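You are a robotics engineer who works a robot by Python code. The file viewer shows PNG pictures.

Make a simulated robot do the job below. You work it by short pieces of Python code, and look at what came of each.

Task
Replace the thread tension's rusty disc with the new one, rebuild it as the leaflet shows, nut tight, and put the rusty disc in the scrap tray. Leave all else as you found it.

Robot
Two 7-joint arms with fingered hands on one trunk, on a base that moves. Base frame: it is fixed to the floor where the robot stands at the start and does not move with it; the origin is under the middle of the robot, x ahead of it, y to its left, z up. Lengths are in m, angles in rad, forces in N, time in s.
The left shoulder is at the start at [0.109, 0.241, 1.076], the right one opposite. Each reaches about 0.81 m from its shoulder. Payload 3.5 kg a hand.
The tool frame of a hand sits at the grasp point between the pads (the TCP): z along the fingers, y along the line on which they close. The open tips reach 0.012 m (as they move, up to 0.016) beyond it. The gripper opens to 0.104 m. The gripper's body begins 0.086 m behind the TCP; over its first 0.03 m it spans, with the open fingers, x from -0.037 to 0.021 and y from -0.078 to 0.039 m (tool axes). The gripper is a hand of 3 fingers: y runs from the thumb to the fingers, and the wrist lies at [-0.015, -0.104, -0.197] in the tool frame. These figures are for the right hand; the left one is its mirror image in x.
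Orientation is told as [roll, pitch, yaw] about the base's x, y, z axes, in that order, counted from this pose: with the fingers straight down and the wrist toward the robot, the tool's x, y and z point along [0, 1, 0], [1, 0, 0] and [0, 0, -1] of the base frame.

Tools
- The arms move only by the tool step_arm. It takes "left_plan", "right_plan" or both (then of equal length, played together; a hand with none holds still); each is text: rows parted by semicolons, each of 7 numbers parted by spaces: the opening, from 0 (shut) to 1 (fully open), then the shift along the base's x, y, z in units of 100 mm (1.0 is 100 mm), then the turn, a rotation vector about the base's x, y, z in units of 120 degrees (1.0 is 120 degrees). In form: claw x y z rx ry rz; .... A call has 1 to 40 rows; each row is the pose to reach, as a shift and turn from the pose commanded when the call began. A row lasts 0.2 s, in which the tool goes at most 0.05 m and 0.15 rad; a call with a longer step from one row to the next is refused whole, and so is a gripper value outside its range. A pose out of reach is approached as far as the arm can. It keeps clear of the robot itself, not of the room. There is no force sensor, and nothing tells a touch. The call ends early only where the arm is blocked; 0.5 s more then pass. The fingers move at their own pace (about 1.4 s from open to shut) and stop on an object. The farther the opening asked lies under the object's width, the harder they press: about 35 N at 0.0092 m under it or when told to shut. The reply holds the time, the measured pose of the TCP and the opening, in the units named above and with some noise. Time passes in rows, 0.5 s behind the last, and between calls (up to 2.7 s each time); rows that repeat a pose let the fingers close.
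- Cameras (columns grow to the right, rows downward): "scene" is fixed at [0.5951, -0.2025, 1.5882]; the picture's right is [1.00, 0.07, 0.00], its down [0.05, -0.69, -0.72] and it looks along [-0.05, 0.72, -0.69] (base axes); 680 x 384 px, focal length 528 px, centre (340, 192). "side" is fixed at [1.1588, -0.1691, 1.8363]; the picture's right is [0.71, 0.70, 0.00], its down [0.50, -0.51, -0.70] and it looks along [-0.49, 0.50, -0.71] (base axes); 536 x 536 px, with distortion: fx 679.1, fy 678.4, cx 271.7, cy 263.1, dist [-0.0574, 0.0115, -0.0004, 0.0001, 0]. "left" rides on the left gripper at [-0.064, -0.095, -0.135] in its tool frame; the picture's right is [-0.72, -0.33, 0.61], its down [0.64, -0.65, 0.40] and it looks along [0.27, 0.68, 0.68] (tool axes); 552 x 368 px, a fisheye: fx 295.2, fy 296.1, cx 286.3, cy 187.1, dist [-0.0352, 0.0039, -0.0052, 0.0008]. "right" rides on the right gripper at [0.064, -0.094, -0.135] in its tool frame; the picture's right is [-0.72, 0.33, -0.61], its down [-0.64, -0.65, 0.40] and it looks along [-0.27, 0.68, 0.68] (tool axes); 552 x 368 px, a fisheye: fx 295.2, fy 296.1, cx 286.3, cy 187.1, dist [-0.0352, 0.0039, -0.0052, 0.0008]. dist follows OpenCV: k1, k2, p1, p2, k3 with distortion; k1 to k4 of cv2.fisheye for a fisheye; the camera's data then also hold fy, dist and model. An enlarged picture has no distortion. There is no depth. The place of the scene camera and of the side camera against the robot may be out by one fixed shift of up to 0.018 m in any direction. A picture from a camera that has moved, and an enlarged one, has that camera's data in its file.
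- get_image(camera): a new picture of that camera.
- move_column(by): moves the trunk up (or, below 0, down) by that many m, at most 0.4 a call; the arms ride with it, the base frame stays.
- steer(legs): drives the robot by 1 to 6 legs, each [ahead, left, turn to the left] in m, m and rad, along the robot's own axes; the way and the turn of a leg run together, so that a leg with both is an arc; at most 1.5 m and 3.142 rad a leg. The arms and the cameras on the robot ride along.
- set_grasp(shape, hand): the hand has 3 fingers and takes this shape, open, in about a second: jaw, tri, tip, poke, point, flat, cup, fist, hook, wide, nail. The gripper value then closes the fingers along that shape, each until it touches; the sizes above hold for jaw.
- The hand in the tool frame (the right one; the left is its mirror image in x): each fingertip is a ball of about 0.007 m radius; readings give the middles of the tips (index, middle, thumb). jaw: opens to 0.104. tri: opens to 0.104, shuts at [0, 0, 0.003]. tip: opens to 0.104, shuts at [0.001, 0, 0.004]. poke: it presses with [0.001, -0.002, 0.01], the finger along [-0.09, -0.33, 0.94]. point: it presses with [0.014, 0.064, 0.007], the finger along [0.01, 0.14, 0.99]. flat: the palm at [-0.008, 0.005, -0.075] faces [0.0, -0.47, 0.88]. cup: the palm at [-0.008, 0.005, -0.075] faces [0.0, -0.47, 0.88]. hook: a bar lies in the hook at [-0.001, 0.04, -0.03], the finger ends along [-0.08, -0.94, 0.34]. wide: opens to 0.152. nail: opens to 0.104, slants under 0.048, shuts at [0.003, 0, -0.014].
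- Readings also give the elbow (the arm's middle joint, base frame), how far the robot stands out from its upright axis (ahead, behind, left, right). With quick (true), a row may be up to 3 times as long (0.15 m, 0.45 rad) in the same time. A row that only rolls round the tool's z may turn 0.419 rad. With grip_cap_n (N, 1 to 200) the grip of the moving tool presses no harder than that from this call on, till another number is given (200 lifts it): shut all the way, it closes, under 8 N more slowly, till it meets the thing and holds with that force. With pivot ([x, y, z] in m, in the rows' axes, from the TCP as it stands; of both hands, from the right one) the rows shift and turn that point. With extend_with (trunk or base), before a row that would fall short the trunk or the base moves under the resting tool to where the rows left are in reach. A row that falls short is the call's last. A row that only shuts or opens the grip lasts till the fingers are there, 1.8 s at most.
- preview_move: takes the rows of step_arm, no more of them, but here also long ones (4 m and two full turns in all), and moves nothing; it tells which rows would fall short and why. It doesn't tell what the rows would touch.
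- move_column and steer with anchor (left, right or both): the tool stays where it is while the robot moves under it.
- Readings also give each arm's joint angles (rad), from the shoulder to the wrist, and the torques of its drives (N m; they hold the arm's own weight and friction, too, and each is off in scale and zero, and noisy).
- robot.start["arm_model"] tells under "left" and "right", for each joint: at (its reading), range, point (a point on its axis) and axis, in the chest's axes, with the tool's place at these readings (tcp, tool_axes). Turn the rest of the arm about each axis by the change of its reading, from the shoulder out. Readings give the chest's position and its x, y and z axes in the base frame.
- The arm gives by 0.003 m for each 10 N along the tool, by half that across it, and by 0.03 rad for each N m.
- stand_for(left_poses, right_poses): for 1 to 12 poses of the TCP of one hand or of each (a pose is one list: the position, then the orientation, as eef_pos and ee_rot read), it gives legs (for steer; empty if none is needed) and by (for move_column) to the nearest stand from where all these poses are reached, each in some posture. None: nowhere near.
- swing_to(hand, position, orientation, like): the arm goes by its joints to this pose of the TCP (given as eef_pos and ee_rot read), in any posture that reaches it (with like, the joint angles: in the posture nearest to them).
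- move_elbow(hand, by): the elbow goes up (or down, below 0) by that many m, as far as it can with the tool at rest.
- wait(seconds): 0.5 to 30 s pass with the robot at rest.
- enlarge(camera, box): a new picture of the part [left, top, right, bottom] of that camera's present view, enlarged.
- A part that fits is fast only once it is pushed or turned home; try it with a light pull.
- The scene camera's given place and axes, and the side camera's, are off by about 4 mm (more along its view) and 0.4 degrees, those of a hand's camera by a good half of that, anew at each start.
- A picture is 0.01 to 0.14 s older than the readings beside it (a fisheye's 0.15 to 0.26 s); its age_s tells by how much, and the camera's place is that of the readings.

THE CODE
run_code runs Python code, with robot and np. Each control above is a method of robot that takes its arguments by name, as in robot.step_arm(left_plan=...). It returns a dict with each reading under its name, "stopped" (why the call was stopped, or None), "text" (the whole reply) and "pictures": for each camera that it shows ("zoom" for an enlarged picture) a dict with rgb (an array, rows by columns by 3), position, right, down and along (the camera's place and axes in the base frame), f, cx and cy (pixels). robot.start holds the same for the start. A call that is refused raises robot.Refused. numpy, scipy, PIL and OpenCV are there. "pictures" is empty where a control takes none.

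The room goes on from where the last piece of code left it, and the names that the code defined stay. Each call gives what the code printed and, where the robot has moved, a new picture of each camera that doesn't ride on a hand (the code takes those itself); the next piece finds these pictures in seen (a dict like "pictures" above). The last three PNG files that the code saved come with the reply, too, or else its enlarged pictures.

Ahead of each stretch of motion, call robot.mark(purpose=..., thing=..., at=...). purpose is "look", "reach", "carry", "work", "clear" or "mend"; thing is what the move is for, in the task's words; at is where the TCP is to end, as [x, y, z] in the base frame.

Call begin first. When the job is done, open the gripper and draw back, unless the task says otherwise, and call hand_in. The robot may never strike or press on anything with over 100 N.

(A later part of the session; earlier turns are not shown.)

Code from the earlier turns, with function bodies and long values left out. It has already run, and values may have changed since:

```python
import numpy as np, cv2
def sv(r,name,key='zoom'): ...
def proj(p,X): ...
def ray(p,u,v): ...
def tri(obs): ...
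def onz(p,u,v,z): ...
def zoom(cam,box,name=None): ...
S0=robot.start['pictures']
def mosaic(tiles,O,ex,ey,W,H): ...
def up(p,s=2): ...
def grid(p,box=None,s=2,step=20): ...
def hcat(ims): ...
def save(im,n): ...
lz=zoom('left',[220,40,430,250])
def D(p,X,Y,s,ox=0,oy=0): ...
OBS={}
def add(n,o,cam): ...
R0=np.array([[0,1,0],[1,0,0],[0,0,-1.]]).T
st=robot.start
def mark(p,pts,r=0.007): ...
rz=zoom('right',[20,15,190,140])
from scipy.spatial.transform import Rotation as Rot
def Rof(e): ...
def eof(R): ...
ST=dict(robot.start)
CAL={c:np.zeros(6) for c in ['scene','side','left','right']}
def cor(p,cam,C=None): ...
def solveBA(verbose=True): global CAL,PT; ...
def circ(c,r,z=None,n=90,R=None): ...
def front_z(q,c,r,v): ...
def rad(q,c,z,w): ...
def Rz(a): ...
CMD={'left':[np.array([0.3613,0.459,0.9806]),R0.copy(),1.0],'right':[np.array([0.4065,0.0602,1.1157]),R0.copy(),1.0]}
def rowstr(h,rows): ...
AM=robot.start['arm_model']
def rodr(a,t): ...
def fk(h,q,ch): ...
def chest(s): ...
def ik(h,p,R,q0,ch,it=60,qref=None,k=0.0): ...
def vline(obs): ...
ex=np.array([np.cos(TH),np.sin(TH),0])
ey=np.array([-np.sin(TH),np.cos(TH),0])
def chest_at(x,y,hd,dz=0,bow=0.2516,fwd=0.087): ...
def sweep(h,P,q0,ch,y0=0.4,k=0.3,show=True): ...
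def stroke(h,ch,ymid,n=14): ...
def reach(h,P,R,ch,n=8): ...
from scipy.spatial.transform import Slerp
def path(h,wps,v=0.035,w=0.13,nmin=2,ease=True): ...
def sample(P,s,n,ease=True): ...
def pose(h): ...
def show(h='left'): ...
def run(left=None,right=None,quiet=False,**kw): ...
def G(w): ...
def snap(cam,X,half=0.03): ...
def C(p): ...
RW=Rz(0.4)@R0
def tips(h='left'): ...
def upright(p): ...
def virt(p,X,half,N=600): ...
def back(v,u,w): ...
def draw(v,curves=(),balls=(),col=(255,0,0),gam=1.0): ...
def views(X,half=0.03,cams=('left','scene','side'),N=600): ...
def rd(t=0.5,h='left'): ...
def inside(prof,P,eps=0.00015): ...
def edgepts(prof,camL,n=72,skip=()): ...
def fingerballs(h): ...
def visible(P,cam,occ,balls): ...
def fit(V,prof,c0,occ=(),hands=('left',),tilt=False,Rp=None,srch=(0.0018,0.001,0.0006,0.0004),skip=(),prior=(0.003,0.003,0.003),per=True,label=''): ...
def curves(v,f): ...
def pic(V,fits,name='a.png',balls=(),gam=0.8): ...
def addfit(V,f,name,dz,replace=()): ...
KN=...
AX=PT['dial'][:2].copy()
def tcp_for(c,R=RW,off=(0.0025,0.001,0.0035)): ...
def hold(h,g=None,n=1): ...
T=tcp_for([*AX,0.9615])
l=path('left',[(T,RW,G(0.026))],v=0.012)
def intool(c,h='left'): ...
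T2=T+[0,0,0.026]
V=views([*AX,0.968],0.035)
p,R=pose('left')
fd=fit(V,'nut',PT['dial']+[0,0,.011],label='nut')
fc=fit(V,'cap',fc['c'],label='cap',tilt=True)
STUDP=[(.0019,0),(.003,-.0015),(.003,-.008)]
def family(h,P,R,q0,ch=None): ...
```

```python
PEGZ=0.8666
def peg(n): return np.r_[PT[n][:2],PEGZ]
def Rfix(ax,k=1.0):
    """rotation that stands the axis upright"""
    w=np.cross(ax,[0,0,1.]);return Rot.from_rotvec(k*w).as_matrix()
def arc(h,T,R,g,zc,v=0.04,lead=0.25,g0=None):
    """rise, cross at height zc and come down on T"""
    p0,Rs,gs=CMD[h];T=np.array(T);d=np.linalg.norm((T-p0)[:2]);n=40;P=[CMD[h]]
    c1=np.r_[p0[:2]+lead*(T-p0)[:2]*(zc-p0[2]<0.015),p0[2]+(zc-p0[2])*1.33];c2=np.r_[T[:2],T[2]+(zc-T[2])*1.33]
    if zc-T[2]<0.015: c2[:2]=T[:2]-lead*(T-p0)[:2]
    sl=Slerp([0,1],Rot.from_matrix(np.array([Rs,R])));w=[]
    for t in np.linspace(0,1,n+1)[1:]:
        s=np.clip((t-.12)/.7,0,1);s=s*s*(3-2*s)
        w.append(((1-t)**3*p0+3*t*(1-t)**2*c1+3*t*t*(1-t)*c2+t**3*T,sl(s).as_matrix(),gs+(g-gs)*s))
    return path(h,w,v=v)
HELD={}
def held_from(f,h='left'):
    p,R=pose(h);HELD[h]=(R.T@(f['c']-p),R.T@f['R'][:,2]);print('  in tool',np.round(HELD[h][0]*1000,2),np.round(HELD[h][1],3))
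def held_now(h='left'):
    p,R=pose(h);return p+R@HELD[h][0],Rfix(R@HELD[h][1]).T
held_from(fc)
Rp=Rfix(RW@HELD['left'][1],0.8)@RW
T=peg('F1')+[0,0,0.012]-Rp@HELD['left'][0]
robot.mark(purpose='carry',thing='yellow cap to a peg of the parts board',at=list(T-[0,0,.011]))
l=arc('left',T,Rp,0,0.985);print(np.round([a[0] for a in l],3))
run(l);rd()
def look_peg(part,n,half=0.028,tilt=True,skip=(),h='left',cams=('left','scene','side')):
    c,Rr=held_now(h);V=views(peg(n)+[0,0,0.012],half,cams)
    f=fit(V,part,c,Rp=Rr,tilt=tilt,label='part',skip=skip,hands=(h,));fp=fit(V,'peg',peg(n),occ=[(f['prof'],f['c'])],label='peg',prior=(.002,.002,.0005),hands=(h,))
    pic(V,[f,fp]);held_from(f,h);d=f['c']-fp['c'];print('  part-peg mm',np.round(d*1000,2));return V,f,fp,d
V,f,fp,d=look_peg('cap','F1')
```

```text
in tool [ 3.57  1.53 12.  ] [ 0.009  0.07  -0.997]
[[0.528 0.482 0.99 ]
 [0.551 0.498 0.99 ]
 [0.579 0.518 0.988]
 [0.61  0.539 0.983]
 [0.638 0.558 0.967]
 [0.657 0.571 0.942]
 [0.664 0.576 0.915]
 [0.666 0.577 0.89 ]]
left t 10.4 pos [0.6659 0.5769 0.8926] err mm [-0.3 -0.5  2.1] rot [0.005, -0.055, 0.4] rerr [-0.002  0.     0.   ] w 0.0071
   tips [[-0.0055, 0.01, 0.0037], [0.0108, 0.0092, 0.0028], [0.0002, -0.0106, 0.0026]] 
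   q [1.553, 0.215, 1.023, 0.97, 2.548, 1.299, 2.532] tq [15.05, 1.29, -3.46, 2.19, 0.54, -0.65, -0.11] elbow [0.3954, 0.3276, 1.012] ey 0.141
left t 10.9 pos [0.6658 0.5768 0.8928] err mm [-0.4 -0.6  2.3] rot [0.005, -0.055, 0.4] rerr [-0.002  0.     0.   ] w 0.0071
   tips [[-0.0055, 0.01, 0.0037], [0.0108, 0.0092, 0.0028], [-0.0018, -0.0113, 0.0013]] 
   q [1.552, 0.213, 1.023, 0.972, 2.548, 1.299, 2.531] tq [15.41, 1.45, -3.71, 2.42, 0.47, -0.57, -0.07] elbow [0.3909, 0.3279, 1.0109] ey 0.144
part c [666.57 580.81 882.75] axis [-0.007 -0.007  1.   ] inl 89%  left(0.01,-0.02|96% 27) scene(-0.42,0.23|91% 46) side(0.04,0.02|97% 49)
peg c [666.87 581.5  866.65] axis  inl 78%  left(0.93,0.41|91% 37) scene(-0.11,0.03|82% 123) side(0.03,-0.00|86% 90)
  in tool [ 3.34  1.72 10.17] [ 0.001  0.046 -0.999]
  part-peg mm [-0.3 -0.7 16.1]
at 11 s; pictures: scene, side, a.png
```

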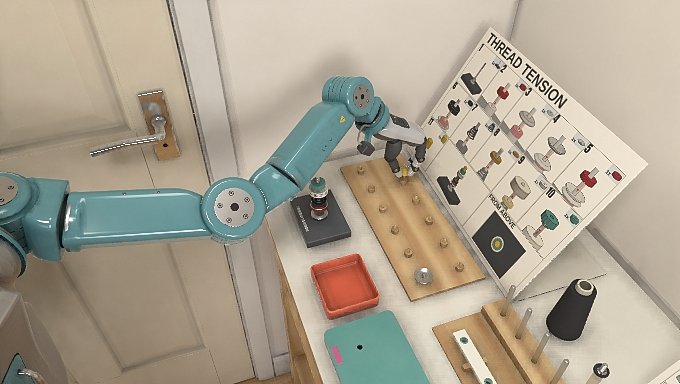

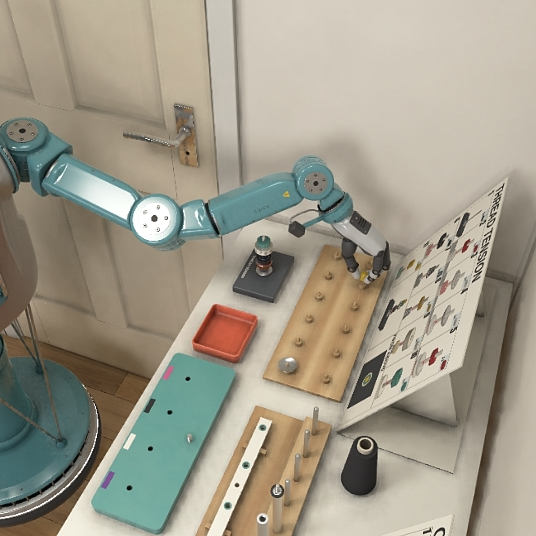

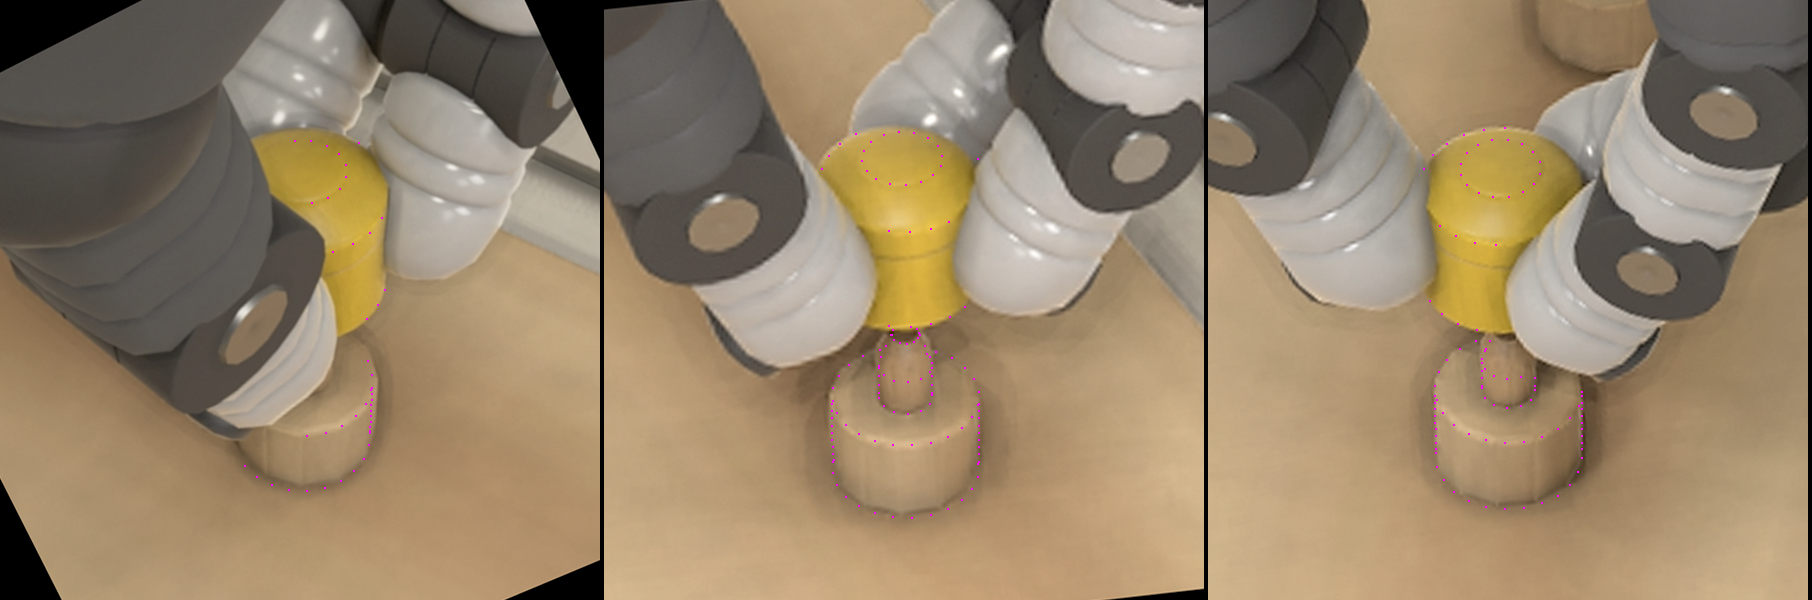

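```python
def rel(V,f,fp,w=None):
    A=[];b=[];d=f['c']-fp['c']
    for v in V:
        k=(w or {}).get(v['cam'],1.0)
        for i,ax in enumerate(('right','down')):
            A.append(k*v[ax]);b.append(k*(d@v[ax]+f['off'][v['cam']][i]-fp['off'][v['cam']][i]))
    x=np.linalg.lstsq(np.array(A),np.array(b),rcond=None)[0]
    print('  rel mm',np.round(x*1000,2),'res',np.round((np.array(A)@x-b)*1000,2));return x
d=rel(V,f,fp)
def lower(d,gap=0.0006,h='left',R=None,step=0.004,extra=()):
    p,Rc,g=CMD[h];R=Rc if R is None else R;dz=d[2]-gap;n=max(2,int(np.ceil(dz/step)))
    t=np.arange(1,n+1)/n;t=0.5*t+0.5*np.sin(t*np.pi/2)
    return [(p+[-d[0],-d[1],-dz*s],R,g) for s in t]
l=lower(d,0.0008);robot.mark(purpose='carry',thing='yellow cap onto the peg',at=list(l[-1][0]))
run(l);rd()
c,Rr=held_now();V=views(peg('F1')+[0,0,0.005],0.028);f=fit(V,'cap',c,Rp=Rr,tilt=True,label='cap');pic(V,[f]);print((f['c']-peg('F1'))*1000);held_from(f)
```

```text
rel mm [-0.6   0.18 15.4 ] res [ 0.18  0.46 -0.07 -0.23  0.22 -0.18]
left t 12.2 pos [0.6672 0.5769 0.8771] err mm [ 0.4 -0.3  1.2] rot [0.005, -0.055, 0.4] rerr [-0.002  0.     0.   ] w 0.0069
   tips [[-0.0051, 0.0093, 0.0044], [0.0108, 0.0092, 0.0028], [-0.001, -0.0107, 0.0041]] 
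   q [1.529, 0.209, 1.042, 0.965, 2.557, 1.269, 2.525] tq [15.4, 1.49, -3.43, 2.22, 0.46, -0.55, -0.02] elbow [0.3901, 0.3285, 1.0045] ey 0.144
left t 12.7 pos [0.6672 0.5769 0.8772] err mm [ 0.4 -0.3  1.3] rot [0.005, -0.055, 0.4] rerr [-0.002  0.     0.   ] w 0.0063
   tips [[-0.0051, 0.0093, 0.0044], [0.0099, 0.0094, 0.0045], [-0.001, -0.0107, 0.0041]] 
   q [1.529, 0.209, 1.04, 0.965, 2.557, 1.269, 2.525] tq [15.49, 2.04, -3.2, 2.2, 0.5, -0.53, -0.09] elbow [0.3901, 0.3285, 1.0045] ey 0.144
cap c [667.31 580.99 867.4 ] axis [0.007 0.007 1.   ] inl 90%  left(0.05,-0.05|88% 25) scene(-0.17,0.09|80% 50) side(0.04,0.00|94% 51)
[ 0.53822804 -0.62088743  0.80155693]
  in tool [3.67 1.16 9.9 ] [ 0.009  0.064 -0.998]
at 13 s; pictures: scene, side, a.png
```

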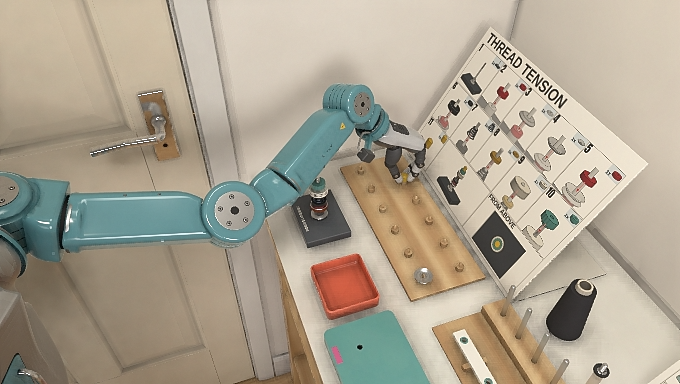

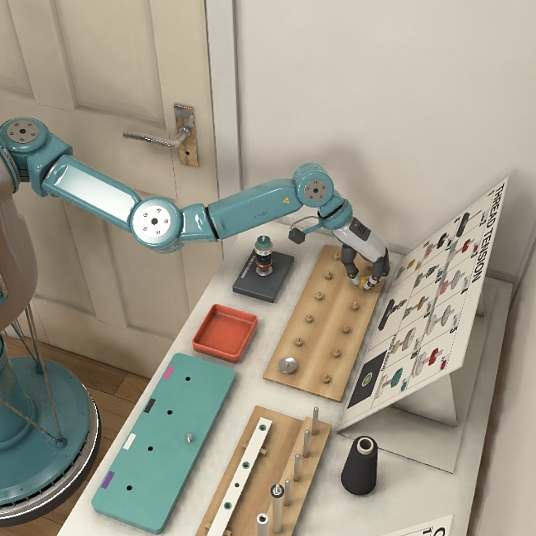

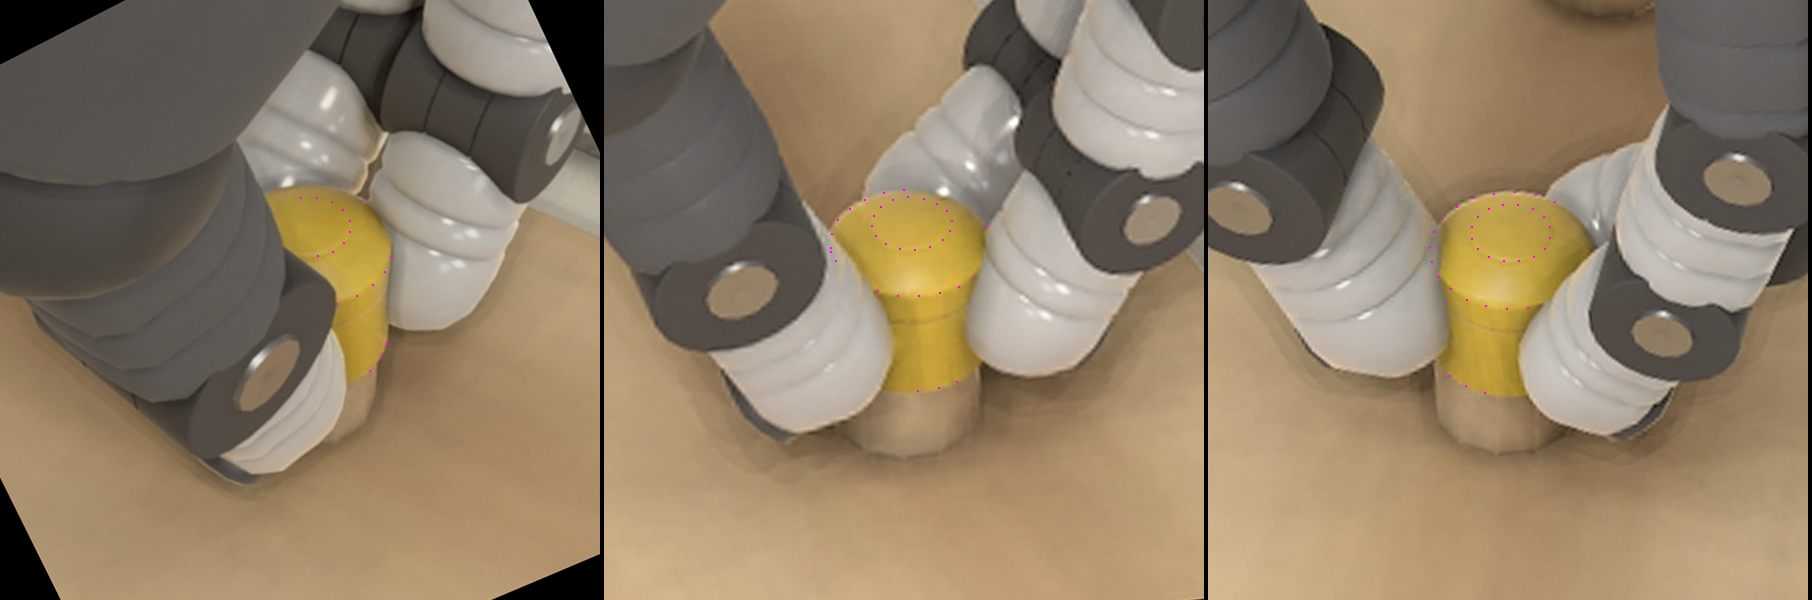

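```python
hl=dict(robot.get_image(camera='left')['pictures']['left']);hl['Rt']=pose('left')[1];hl['cam']='left'
w3=zoom('scene',[470,0,560,60]);w4=zoom('side',[400,0,536,260])
save(hcat([grid(hl,s=2),grid(w3,s=1),grid(w4,s=1)]),'a.png')
save(hcat([grid(S0['right'],s=2),grid(S0['left'],s=2)]),'b.png')
```

```text
at 13 s; pictures: none, as the robot has not moved
```

View /workdir/runs/start0/a.png

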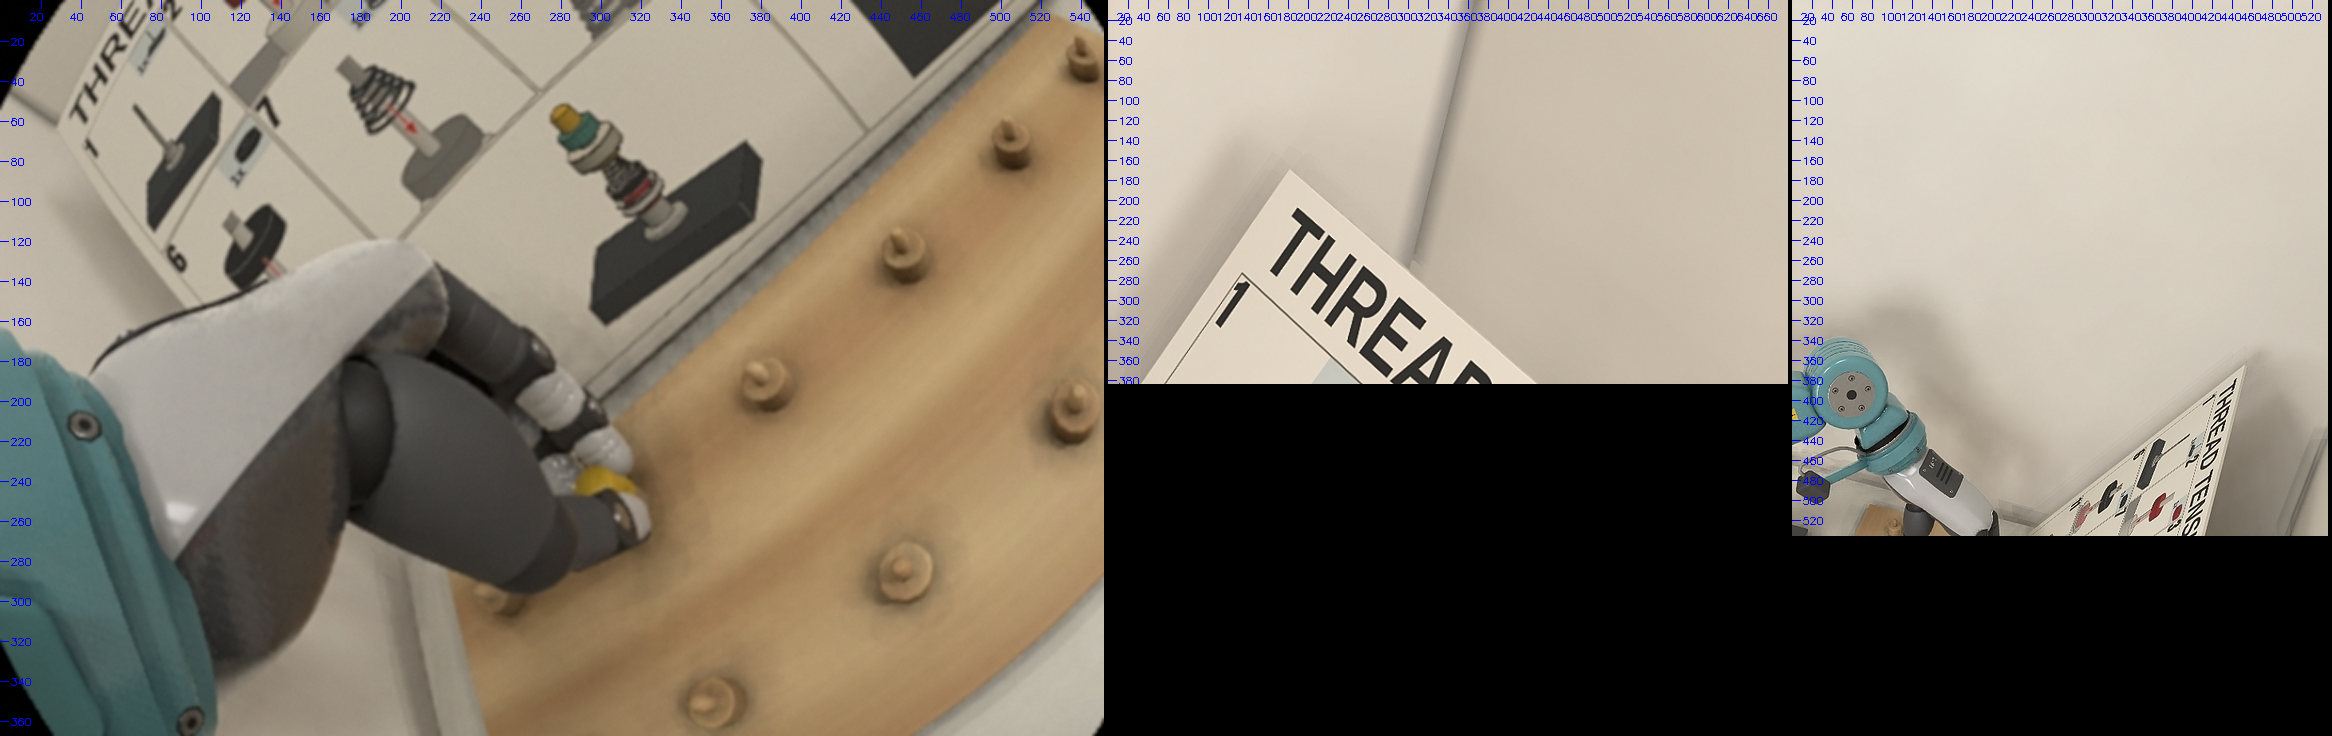

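```python
q3,q4=cor(w3,'scene'),cor(w4,'side')
o3=[D(q3,1471-1108,10,1),D(q3,1417-1108,250,1)];o4=[D(q4,2322-1792,445,1),D(q4,2294-1792,530,1)];ol=[D(C(hl),12,98,2),D(C(hl),52,127,2)]
for o in(o3+o4,o3+ol,o3+o4+ol): x=vline(o);print(x,x@ex[:2],x@ey[:2])
# wrist housing size from the side picture
p,R,pts,ax=fk('left',ST['left_joint angles'],chest(ST))
d=np.linalg.norm(pts[5]-q4['position']);print('housing radius',38/q4['f']*d,'cam half',18/q4['f']*d)
q=np.array([2.1,0,1.7,1.8,1.8,1.6,1.4])
for yaw in np.arange(0.4,-2.7,-0.3):
    R=Rz(yaw)@R0;F=family('left',tcp_for([*AX,0.9475],R),R,q)
    if not F: print(yaw,'none');continue
    q,pts=min(F,key=lambda a:a[1][3][2]);_,_,pts,ax=fk('left',q,chest(ST));a=ax[5]@ey
    print('%.1f wrist %.3f housing %.3f cam %.3f'%(yaw,pts[5]@ey,pts[5]@ey+0.04*np.sqrt(1-a*a)+0.055*abs(a),(tcp_for([*AX,0.9475],R)+R@[-.064,-.095,-.135])@ey),q.round(2))
```

```text
[0.87520427 0.82792358] 1.1338275969559262 0.4072774889232374
[0.87471345 0.82615862] 1.1326699574927312 0.40585767829157865
[0.87528089 0.82715007] 1.1335874701997488 0.4065382193391596
housing radius 0.03327983873984034 cam half 0.015764134139924373
0.4 wrist 0.242 housing 0.308 cam 0.163 [ 1.39 -0.11  0.87  1.98  2.46  1.97  2.28]
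0.1 wrist 0.273 housing 0.335 cam 0.194 [ 1.58 -0.13  1.08  1.92  2.38  1.99  1.87]
-0.2 wrist 0.299 housing 0.357 cam 0.229 [ 1.78 -0.11  1.29  1.81  2.22  1.99  1.48]
-0.5 wrist 0.319 housing 0.376 cam 0.263 [ 1.94 -0.04  1.45  1.66  2.04  1.99  1.17]
-0.8 wrist 0.331 housing 0.389 cam 0.295 [2.05 0.03 1.59 1.49 1.84 1.99 0.93]
-1.1 wrist 0.334 housing 0.396 cam 0.320 [2.13 0.11 1.72 1.31 1.64 1.99 0.73]
-1.4 wrist 0.327 housing 0.393 cam 0.337 [2.19 0.19 1.86 1.11 1.42 1.99 0.57]
-1.7 wrist 0.312 housing 0.380 cam 0.345 [2.24 0.28 2.05 0.92 1.15 1.99 0.44]
-2.0 wrist 0.289 housing 0.356 cam 0.342 [2.28 0.37 2.34 0.74 0.78 1.99 0.34]
-2.3 none
-2.6 none
at 13 s; pictures: none, as the robot has not moved
```

```python
def release(h,w,up=0.012):
    p,R,g=CMD[h];return [(p,R,G(w))]
robot.mark(purpose='clear',thing='yellow cap on its peg',at=list(CMD['left'][0]))
run(release('left',0.028),quiet=True)
YA=-0.5
def nutpose(yaw,z): R=Rz(yaw)@R0;return tcp_for([*AX,z],R,(0.0025,0.0008,0.0035)),R
NZ=0.9480
T,R=nutpose(YA,NZ)
robot.mark(purpose='reach',thing='green nut',at=list(T))
def arc2(h,T,R,g,zc,up=0.025,down=0.025,v=0.04,r0=.25,r1=.8,vv=0.02):
    """straight up, a rounded crossing at height zc, straight down"""
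    p0,Rs,gs=CMD[h];T=np.array(T,float)
    A=np.r_[p0[:2],min(zc,p0[2]+up)];B=np.r_[T[:2],min(zc,T[2]+down)]
    pts=np.array([p0,A,np.r_[p0[:2]+0.12*(T-p0)[:2],zc],np.r_[T[:2]-0.12*(T-p0)[:2],zc],B,T])
    for k in range(3):
        new=[pts[0]]
        for a,b in zip(pts,pts[1:]):
            L=np.linalg.norm(b-a);f=min(.25,0.03/max(L,1e-6));new+=[a+f*(b-a),b-f*(b-a)]
        pts=np.array(new+[pts[-1]])
    dxy=np.r_[0,np.cumsum(np.linalg.norm(np.diff(pts,axis=0)*[1,1,.35],axis=1))];u=dxy/dxy[-1]
    s=np.clip((u-0.06)/0.86,0,1);sl=Slerp([0,1],Rot.from_matrix(np.array([Rs,R])))
    P=[[p,sl(x).as_matrix(),gs+(g-gs)*x] for p,x in zip(pts,s)]
    L=[]
    for a,b in zip(P,P[1:]):
        e=min(np.linalg.norm(b[0]-T),np.linalg.norm(a[0]-p0));vel=min(v,vv*0.6+0.7*e)
        L.append(max(np.linalg.norm(b[0]-a[0])/vel,np.linalg.norm(Rot.from_matrix(b[1]@a[1].T).as_rotvec())/0.135,1e-4))
    ss=np.r_[0,np.cumsum(L)];return sample(P,ss,int(np.ceil(ss[-1])),False)
l=arc2('left',T,R,G(0.042),1.0);print(np.round([[*a[0],eof(a[1])[2],a[2]] for a in l],3))
q=np.array(ST['left_joint angles'])
for p,Rr,g in l:
    print('wrist ey %.3f'%((p+Rr@[.015,-.104,-.197])@ey),end=' ')
print(robot.preview_move(left_plan=rowstr('left',l+[(*nutpose(a,NZ),0) for a in np.arange(-.4,1.6,.1)]))['text'])
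```

```text
[[ 0.667  0.577  0.892  0.4    0.269]
 [ 0.663  0.574  0.921  0.383  0.272]
 [ 0.655  0.569  0.959  0.308  0.283]
 [ 0.636  0.557  0.988  0.19   0.301]
 [ 0.613  0.541  0.998  0.058  0.32 ]
 [ 0.589  0.526  1.    -0.074  0.34 ]
 [ 0.566  0.51   1.    -0.207  0.36 ]
 [ 0.542  0.494  0.998 -0.339  0.38 ]
 [ 0.519  0.478  0.991 -0.471  0.4  ]
 [ 0.506  0.47   0.967 -0.5    0.404]
 [ 0.506  0.469  0.951 -0.5    0.404]]
wrist ey 0.276 wrist ey 0.277 wrist ey 0.284 wrist ey 0.292 wrist ey 0.301 wrist ey 0.308 wrist ey 0.313 wrist ey 0.318 wrist ey 0.320 wrist ey 0.319 wrist ey 0.319 left hand would fall short: row 29, 30, 31 (row 29: joint 2, 7 at its end (1 is at the shoulder); short by 0.002 m and 0.052 rad; another posture of the arm reaches the last pose; with extend_with the robot looks for a place from which the rows are in reach)
left fingertips at the last pose, as now bent (base frame): [[0.517, 0.491, 0.948], [0.5, 0.492, 0.948], [0.508, 0.448, 0.949]]
at 14 s; pictures: scene, side
```

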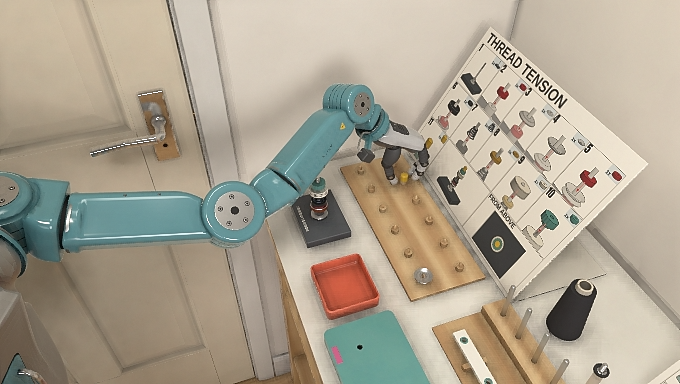

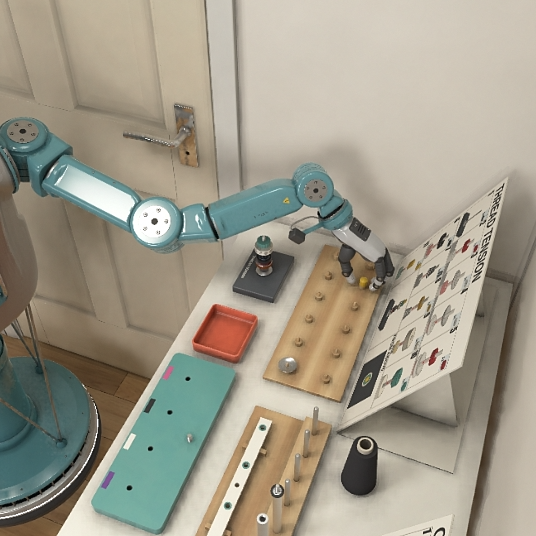

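```python
l=arc2('left',T,R,G(0.042),1.005,vv=0.012,down=0.035)
run(l);rd()
V=views([*AX,0.945],0.035)
NUT0=.9384
fn=fit(V,'nut',[*AX,NUT0],label='nut');pic(V,[fn],balls=tips());print(intool(fn['c']+[0,0,.0085]))
plate0=snap('side',np.r_[AX,.87],0.08)
```

```text
left t 17.1 pos [0.5063 0.4692 0.9508] err mm [ 0.8 -0.3 -0.7] rot [0.003, 0.0, -0.504] rerr [ 0.003 -0.001 -0.004] w 0.0415
   tips [[-0.0063, 0.0279, 0.0038], [0.0108, 0.0275, 0.0038], [0.0003, -0.0278, 0.003]] 
   q [1.95, -0.049, 1.47, 1.662, 2.023, 1.97, 1.162] tq [13.11, -0.14, -5.53, -1.45, 0.5, 0.07, 0.01] elbow [0.41, 0.2534, 1.1175] ey 0.068
left t 17.6 pos [0.5062 0.4694 0.9508] err mm [ 0.7 -0.1 -0.7] rot [0.004, 0.003, -0.502] rerr [ 0.005  0.001 -0.002] w 0.0415
   tips [[-0.0063, 0.0279, 0.0038], [0.0108, 0.0275, 0.0038], [0.0003, -0.0278, 0.003]] 
   q [1.95, -0.049, 1.47, 1.662, 2.021, 1.97, 1.164] tq [13.37, -1.25, -5.34, -1.62, 0.57, 0.11, -0.02] elbow [0.41, 0.2534, 1.1175] ey 0.068
nut c [507.42 470.98 938.78] axis  inl 70%  left(0.37,-0.91|86% 109) scene(-0.15,0.04|86% 130) side(0.26,0.01|83% 54)
[0.00195608 0.00032427 0.0035225 ]
at 18 s; pictures: scene, side, a.png
```

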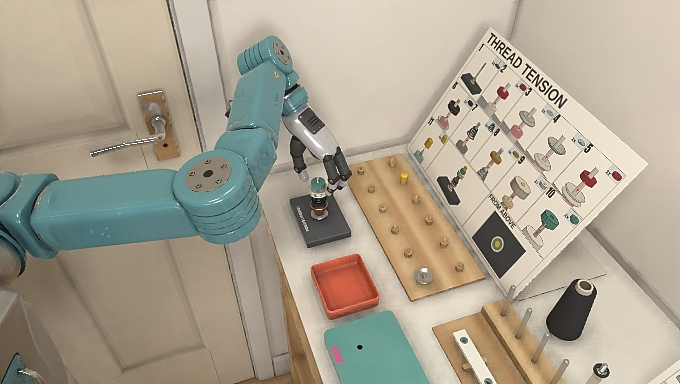

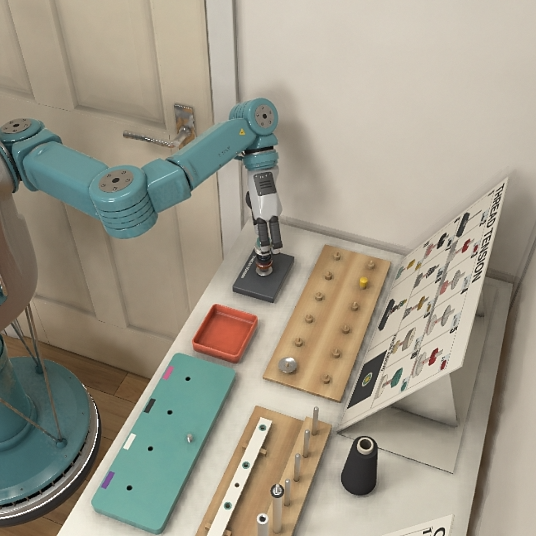

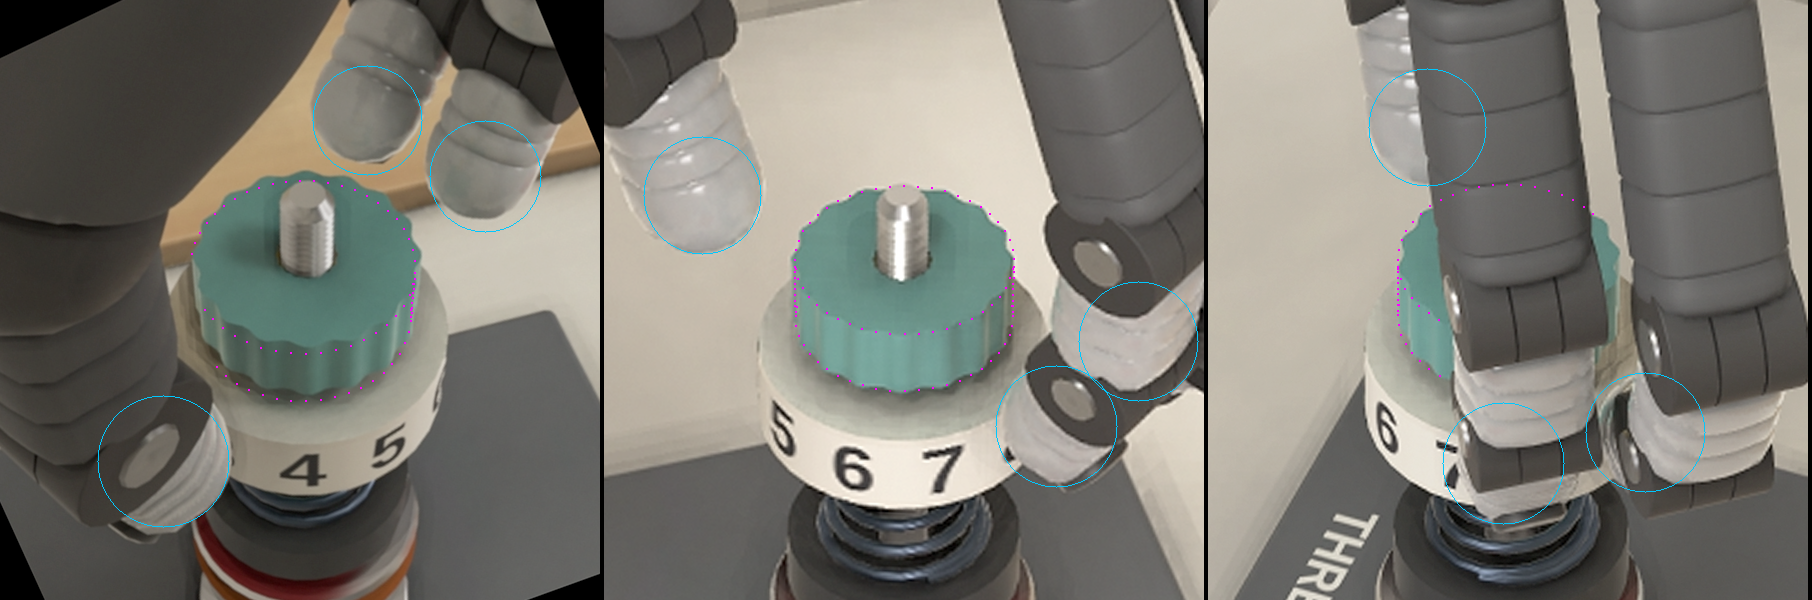

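```python
def camtool(h='left'):
    c=robot.get_image(camera=h)['pictures'][h];p,R=pose(h);return np.round(R.T@(c['position']-p),4),np.round(R.T@c['along'],4),np.round(R.T@c['right'],4)
print(camtool())
robot.mark(purpose='work',thing='unscrew the green nut',at=list(nutpose(0.0,NZ)[0]))
run(hold('left',0.0)+[(*nutpose(a,NZ),0) for a in(-.45,-.35,-.23,-.11,0.0)],grip_cap_n=22);rd()
print(camtool())
V=views([*AX,0.945],0.035)
fn=fit(V,'nut',[*AX,NUT0],label='nut');pic(V,[fn],balls=tips())
def platechk(name='b.png'):
    p1=snap('side',np.r_[AX,.87],0.08);a=plate0['rgb'].astype(np.uint8);b=p1['rgb'].astype(np.uint8)
    save(hcat([b,np.dstack([a[...,0],b[...,1],b[...,2]])]),name)
platechk()
```

```text
(array([-0.0649, -0.0947, -0.1353]), array([0.2682, 0.6856, 0.6768]), array([-0.72  , -0.3241,  0.6137]))
left t 20.3 pos [0.5073 0.4685 0.9516] err mm [ 0.7 -0.3  0.1] rot [-0.005, -0.001, 0.004] rerr [-0.005 -0.001  0.004] w 0.0147
   tips [[-0.0066, 0.0131, 0.0039], [0.0112, 0.0128, 0.0033], [0.0001, -0.0143, 0.0011]] 
   q [1.894, -0.202, 1.4, 1.883, 2.101, 1.77, 1.571] tq [13.22, 0.42, -6.34, -0.37, 0.27, -0.26, -0.18] elbow [0.4093, 0.2078, 1.1016] ey 0.026
left t 20.8 pos [0.5074 0.4684 0.9517] err mm [ 0.8 -0.4  0.2] rot [-0.005, 0.001, 0.003] rerr [-0.005  0.001  0.003] w 0.0137
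   tips [[-0.0066, 0.0131, 0.0039], [0.0112, 0.0128, 0.0033], [0.0001, -0.0143, 0.0011]] 
   q [1.894, -0.202, 1.4, 1.881, 2.1, 1.772, 1.569] tq [13.85, 0.93, -6.03, -0.57, 0.22, -0.3, -0.14] elbow [0.4093, 0.2078, 1.1016] ey 0.026
(array([-0.065 , -0.095 , -0.1328]), array([0.2682, 0.6834, 0.679 ]), array([-0.7178, -0.3284,  0.614 ]))
nut c [507.38 471.14 938.61] axis  inl 80%  left(0.10,0.86|68% 38) scene(-0.01,0.01|96% 50) side(0.01,-0.13|81% 43)
at 21 s; pictures: scene, side, a.png, b.png
```

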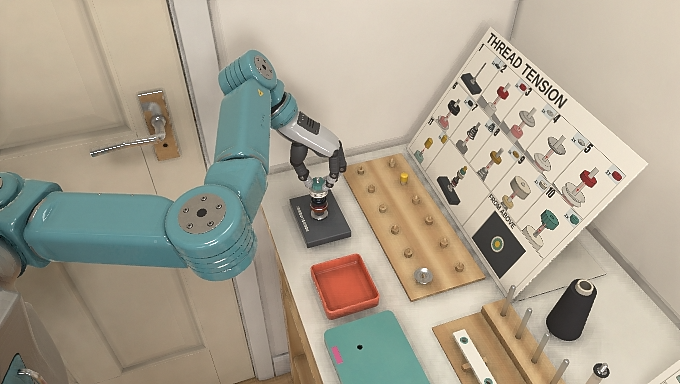

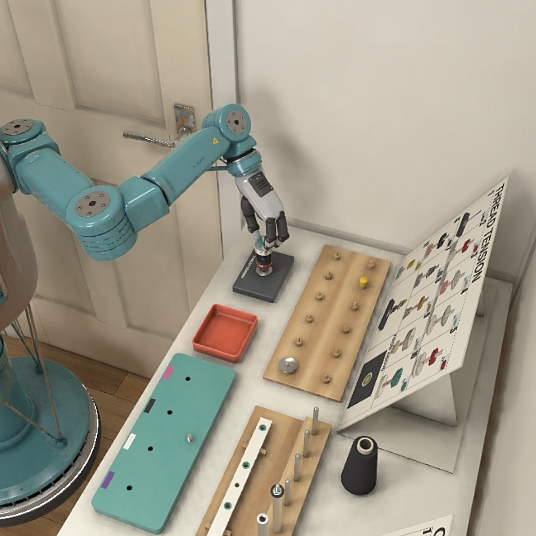

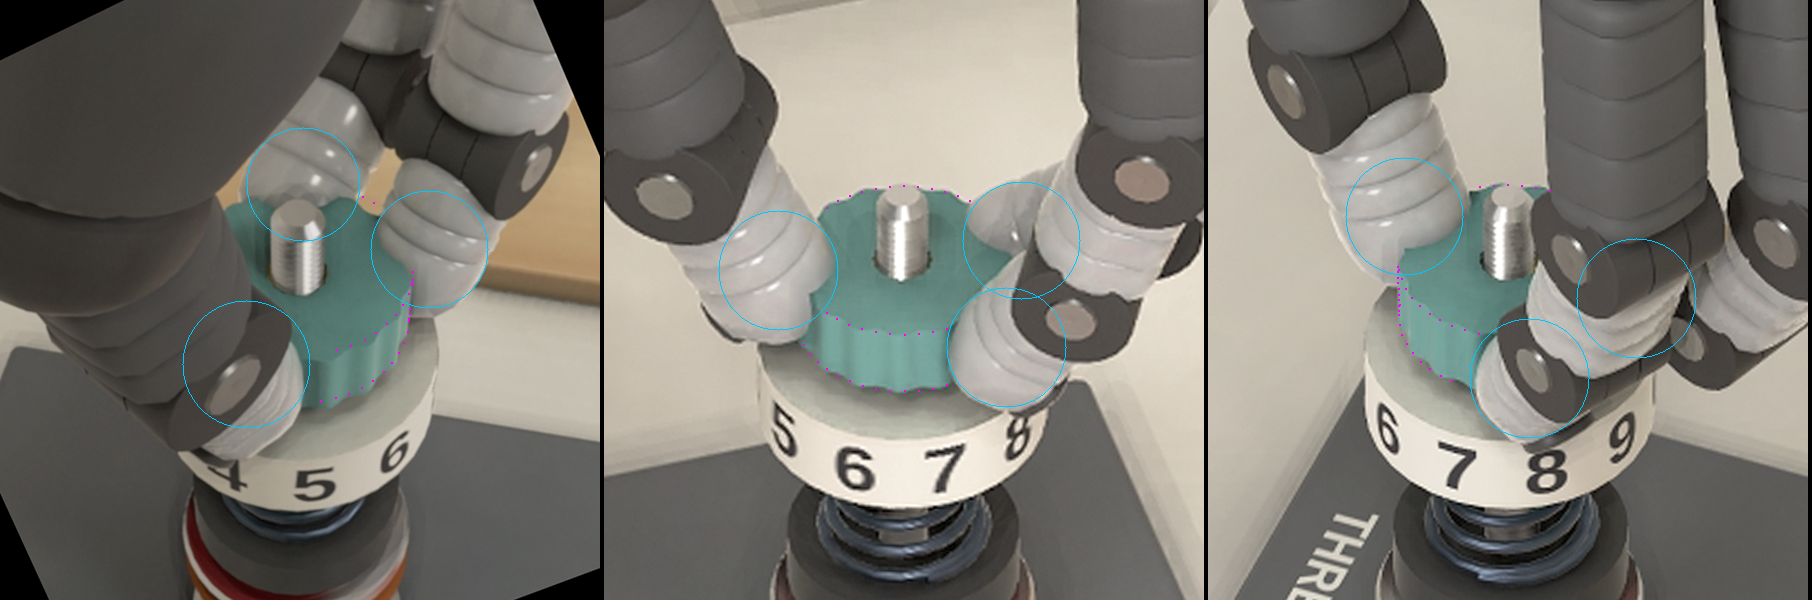

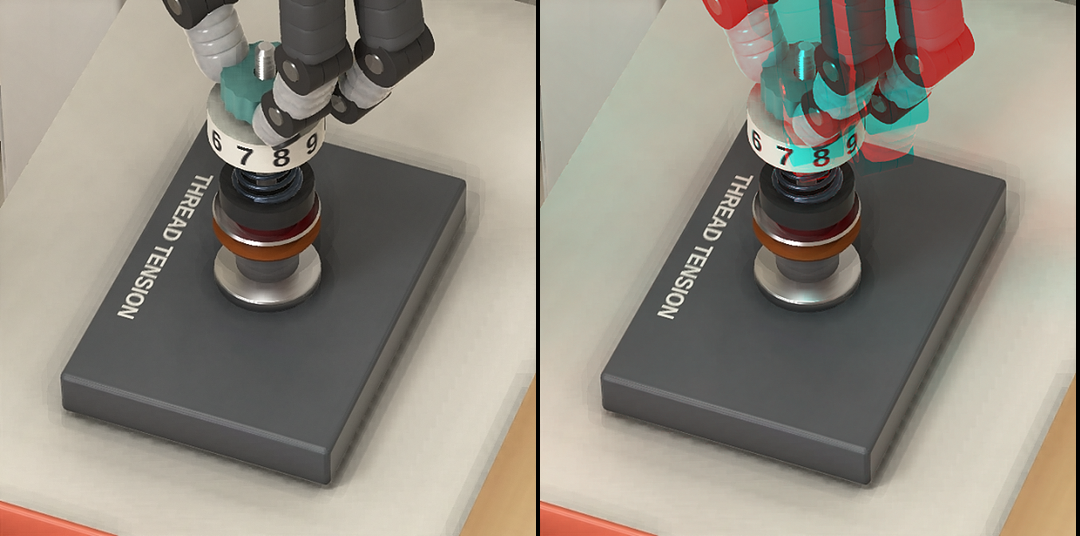

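```python
MOUNT={}
def ortho(r,a):
    a=np.array(a)/np.linalg.norm(a);r=np.array(r)-a*(a@r);r/=np.linalg.norm(r);return r,np.cross(a,r),a
MOUNT['left']=(np.array([-0.064,-0.095,-0.135]),)+ortho([-0.719,-0.3263,0.6135],[0.268,0.684,0.678])
MOUNT['right']=(np.array([0.064,-0.094,-0.135]),)+ortho([-0.719,0.3263,-0.6135],[-0.268,0.684,0.678])
def remount(p,h,pos,R):
    m=MOUNT[h];p['position']=pos+R@m[0];p['right'],p['down'],p['along']=[R@a for a in m[1:]];p['Rt']=R
done=set()
for lst in list(OBS.values())+[KN]:
    for o in lst:
        if o[0] in('left','right') and id(o[1]) not in done:
            done.add(id(o[1]))
            if o[1] is lz: remount(lz,'left',np.array(st['left_eef_pos']),Rof(st['left_ee_rot']))
            elif o[1] is rz: remount(rz,'right',np.array(st['right_eef_pos']),Rof(st['right_ee_rot']))
            else: remount(o[1],'left',np.array([0.5073,0.4699,0.9984]),Rof([-0.002,0.003,0.404]))
def snap(cam,X,half=0.03):
    base=dict(S0[cam])
    if cam in('left','right'): remount(base,cam,*pose(cam))
    q=cor(base,cam);u,v=proj(q,X)[0];hp=half*q['f']/np.linalg.norm(X-q['position'])
    H,W=base['rgb'].shape[:2]
    p=dict(zoom(cam,[max(0,u-hp),max(0,v-hp),min(W,u+hp),min(H,v+hp)]));p['cam']=cam
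    if cam in('left','right'):
        assert np.linalg.norm(p['along']-base['along'])<0.02
        remount(p,cam,*pose(cam))
    return p
old=PT['dial'].copy();solveBA(False);print(CAL['left'].round(4),PT['dial']-old,PT['N3'])
V0=views([*AX,0.945],0.025,('scene','side'))
robot.mark(purpose='work',thing='unscrew the green nut',at=list(nutpose(1.0,NZ)[0]))
run([(*nutpose(a,NZ+0.0003*a),0) for a in np.linspace(0,1,8)[1:]]);rd()
V=views([*AX,0.945],0.025)
fn=fit(V,'nut',[*AX,NUT0],label='nut')
save(hcat([V0[0]['rgb'],V[1]['rgb'],V[2]['rgb']]),'a.png');platechk()
```

```text
[ 0.0007  0.002  -0.0021  0.0017  0.0053 -0.0039] [-5.67303778e-04 -6.08160834e-05  1.57926439e-05] [0.64833526 0.44734614 0.87447388]
left t 22.7 pos [0.5091 0.4696 0.9518] err mm [0.  0.4 0. ] rot [0.0, -0.003, 0.996] rerr [ 0.003 -0.002 -0.004] w 0.0134
   tips [[-0.0066, 0.0131, 0.0039], [0.0107, 0.0122, 0.0037], [-0.0004, -0.0148, 0.0027]] 
   q [1.325, -0.204, 0.726, 1.972, 2.126, 1.775, 2.848] tq [13.65, 1.65, -3.98, 1.5, -0.06, -0.81, -0.15] elbow [0.3803, 0.1999, 0.9527] ey 0.031
left t 23.2 pos [0.5094 0.4696 0.9516] err mm [ 0.3  0.4 -0.2] rot [0.0, -0.009, 1.005] rerr [ 0.008 -0.005  0.005] w 0.0134
   tips [[-0.0056, 0.0134, 0.0039], [0.0107, 0.0122, 0.0037], [-0.0004, -0.0148, 0.0027]] 
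   q [1.323, -0.206, 0.724, 1.97, 2.122, 1.77, 2.859] tq [12.72, 1.23, -4.07, 1.39, -0.3, -0.57, -0.15] elbow [0.3831, 0.1998, 0.9516] ey 0.029
nut c [507.27 470.66 939.4 ] axis  inl 70%  left(-0.06,0.79|54% 44) scene(-0.23,0.06|75% 36) side(0.33,-0.05|76% 51)
at 23 s; pictures: scene, side, a.png, b.png
```

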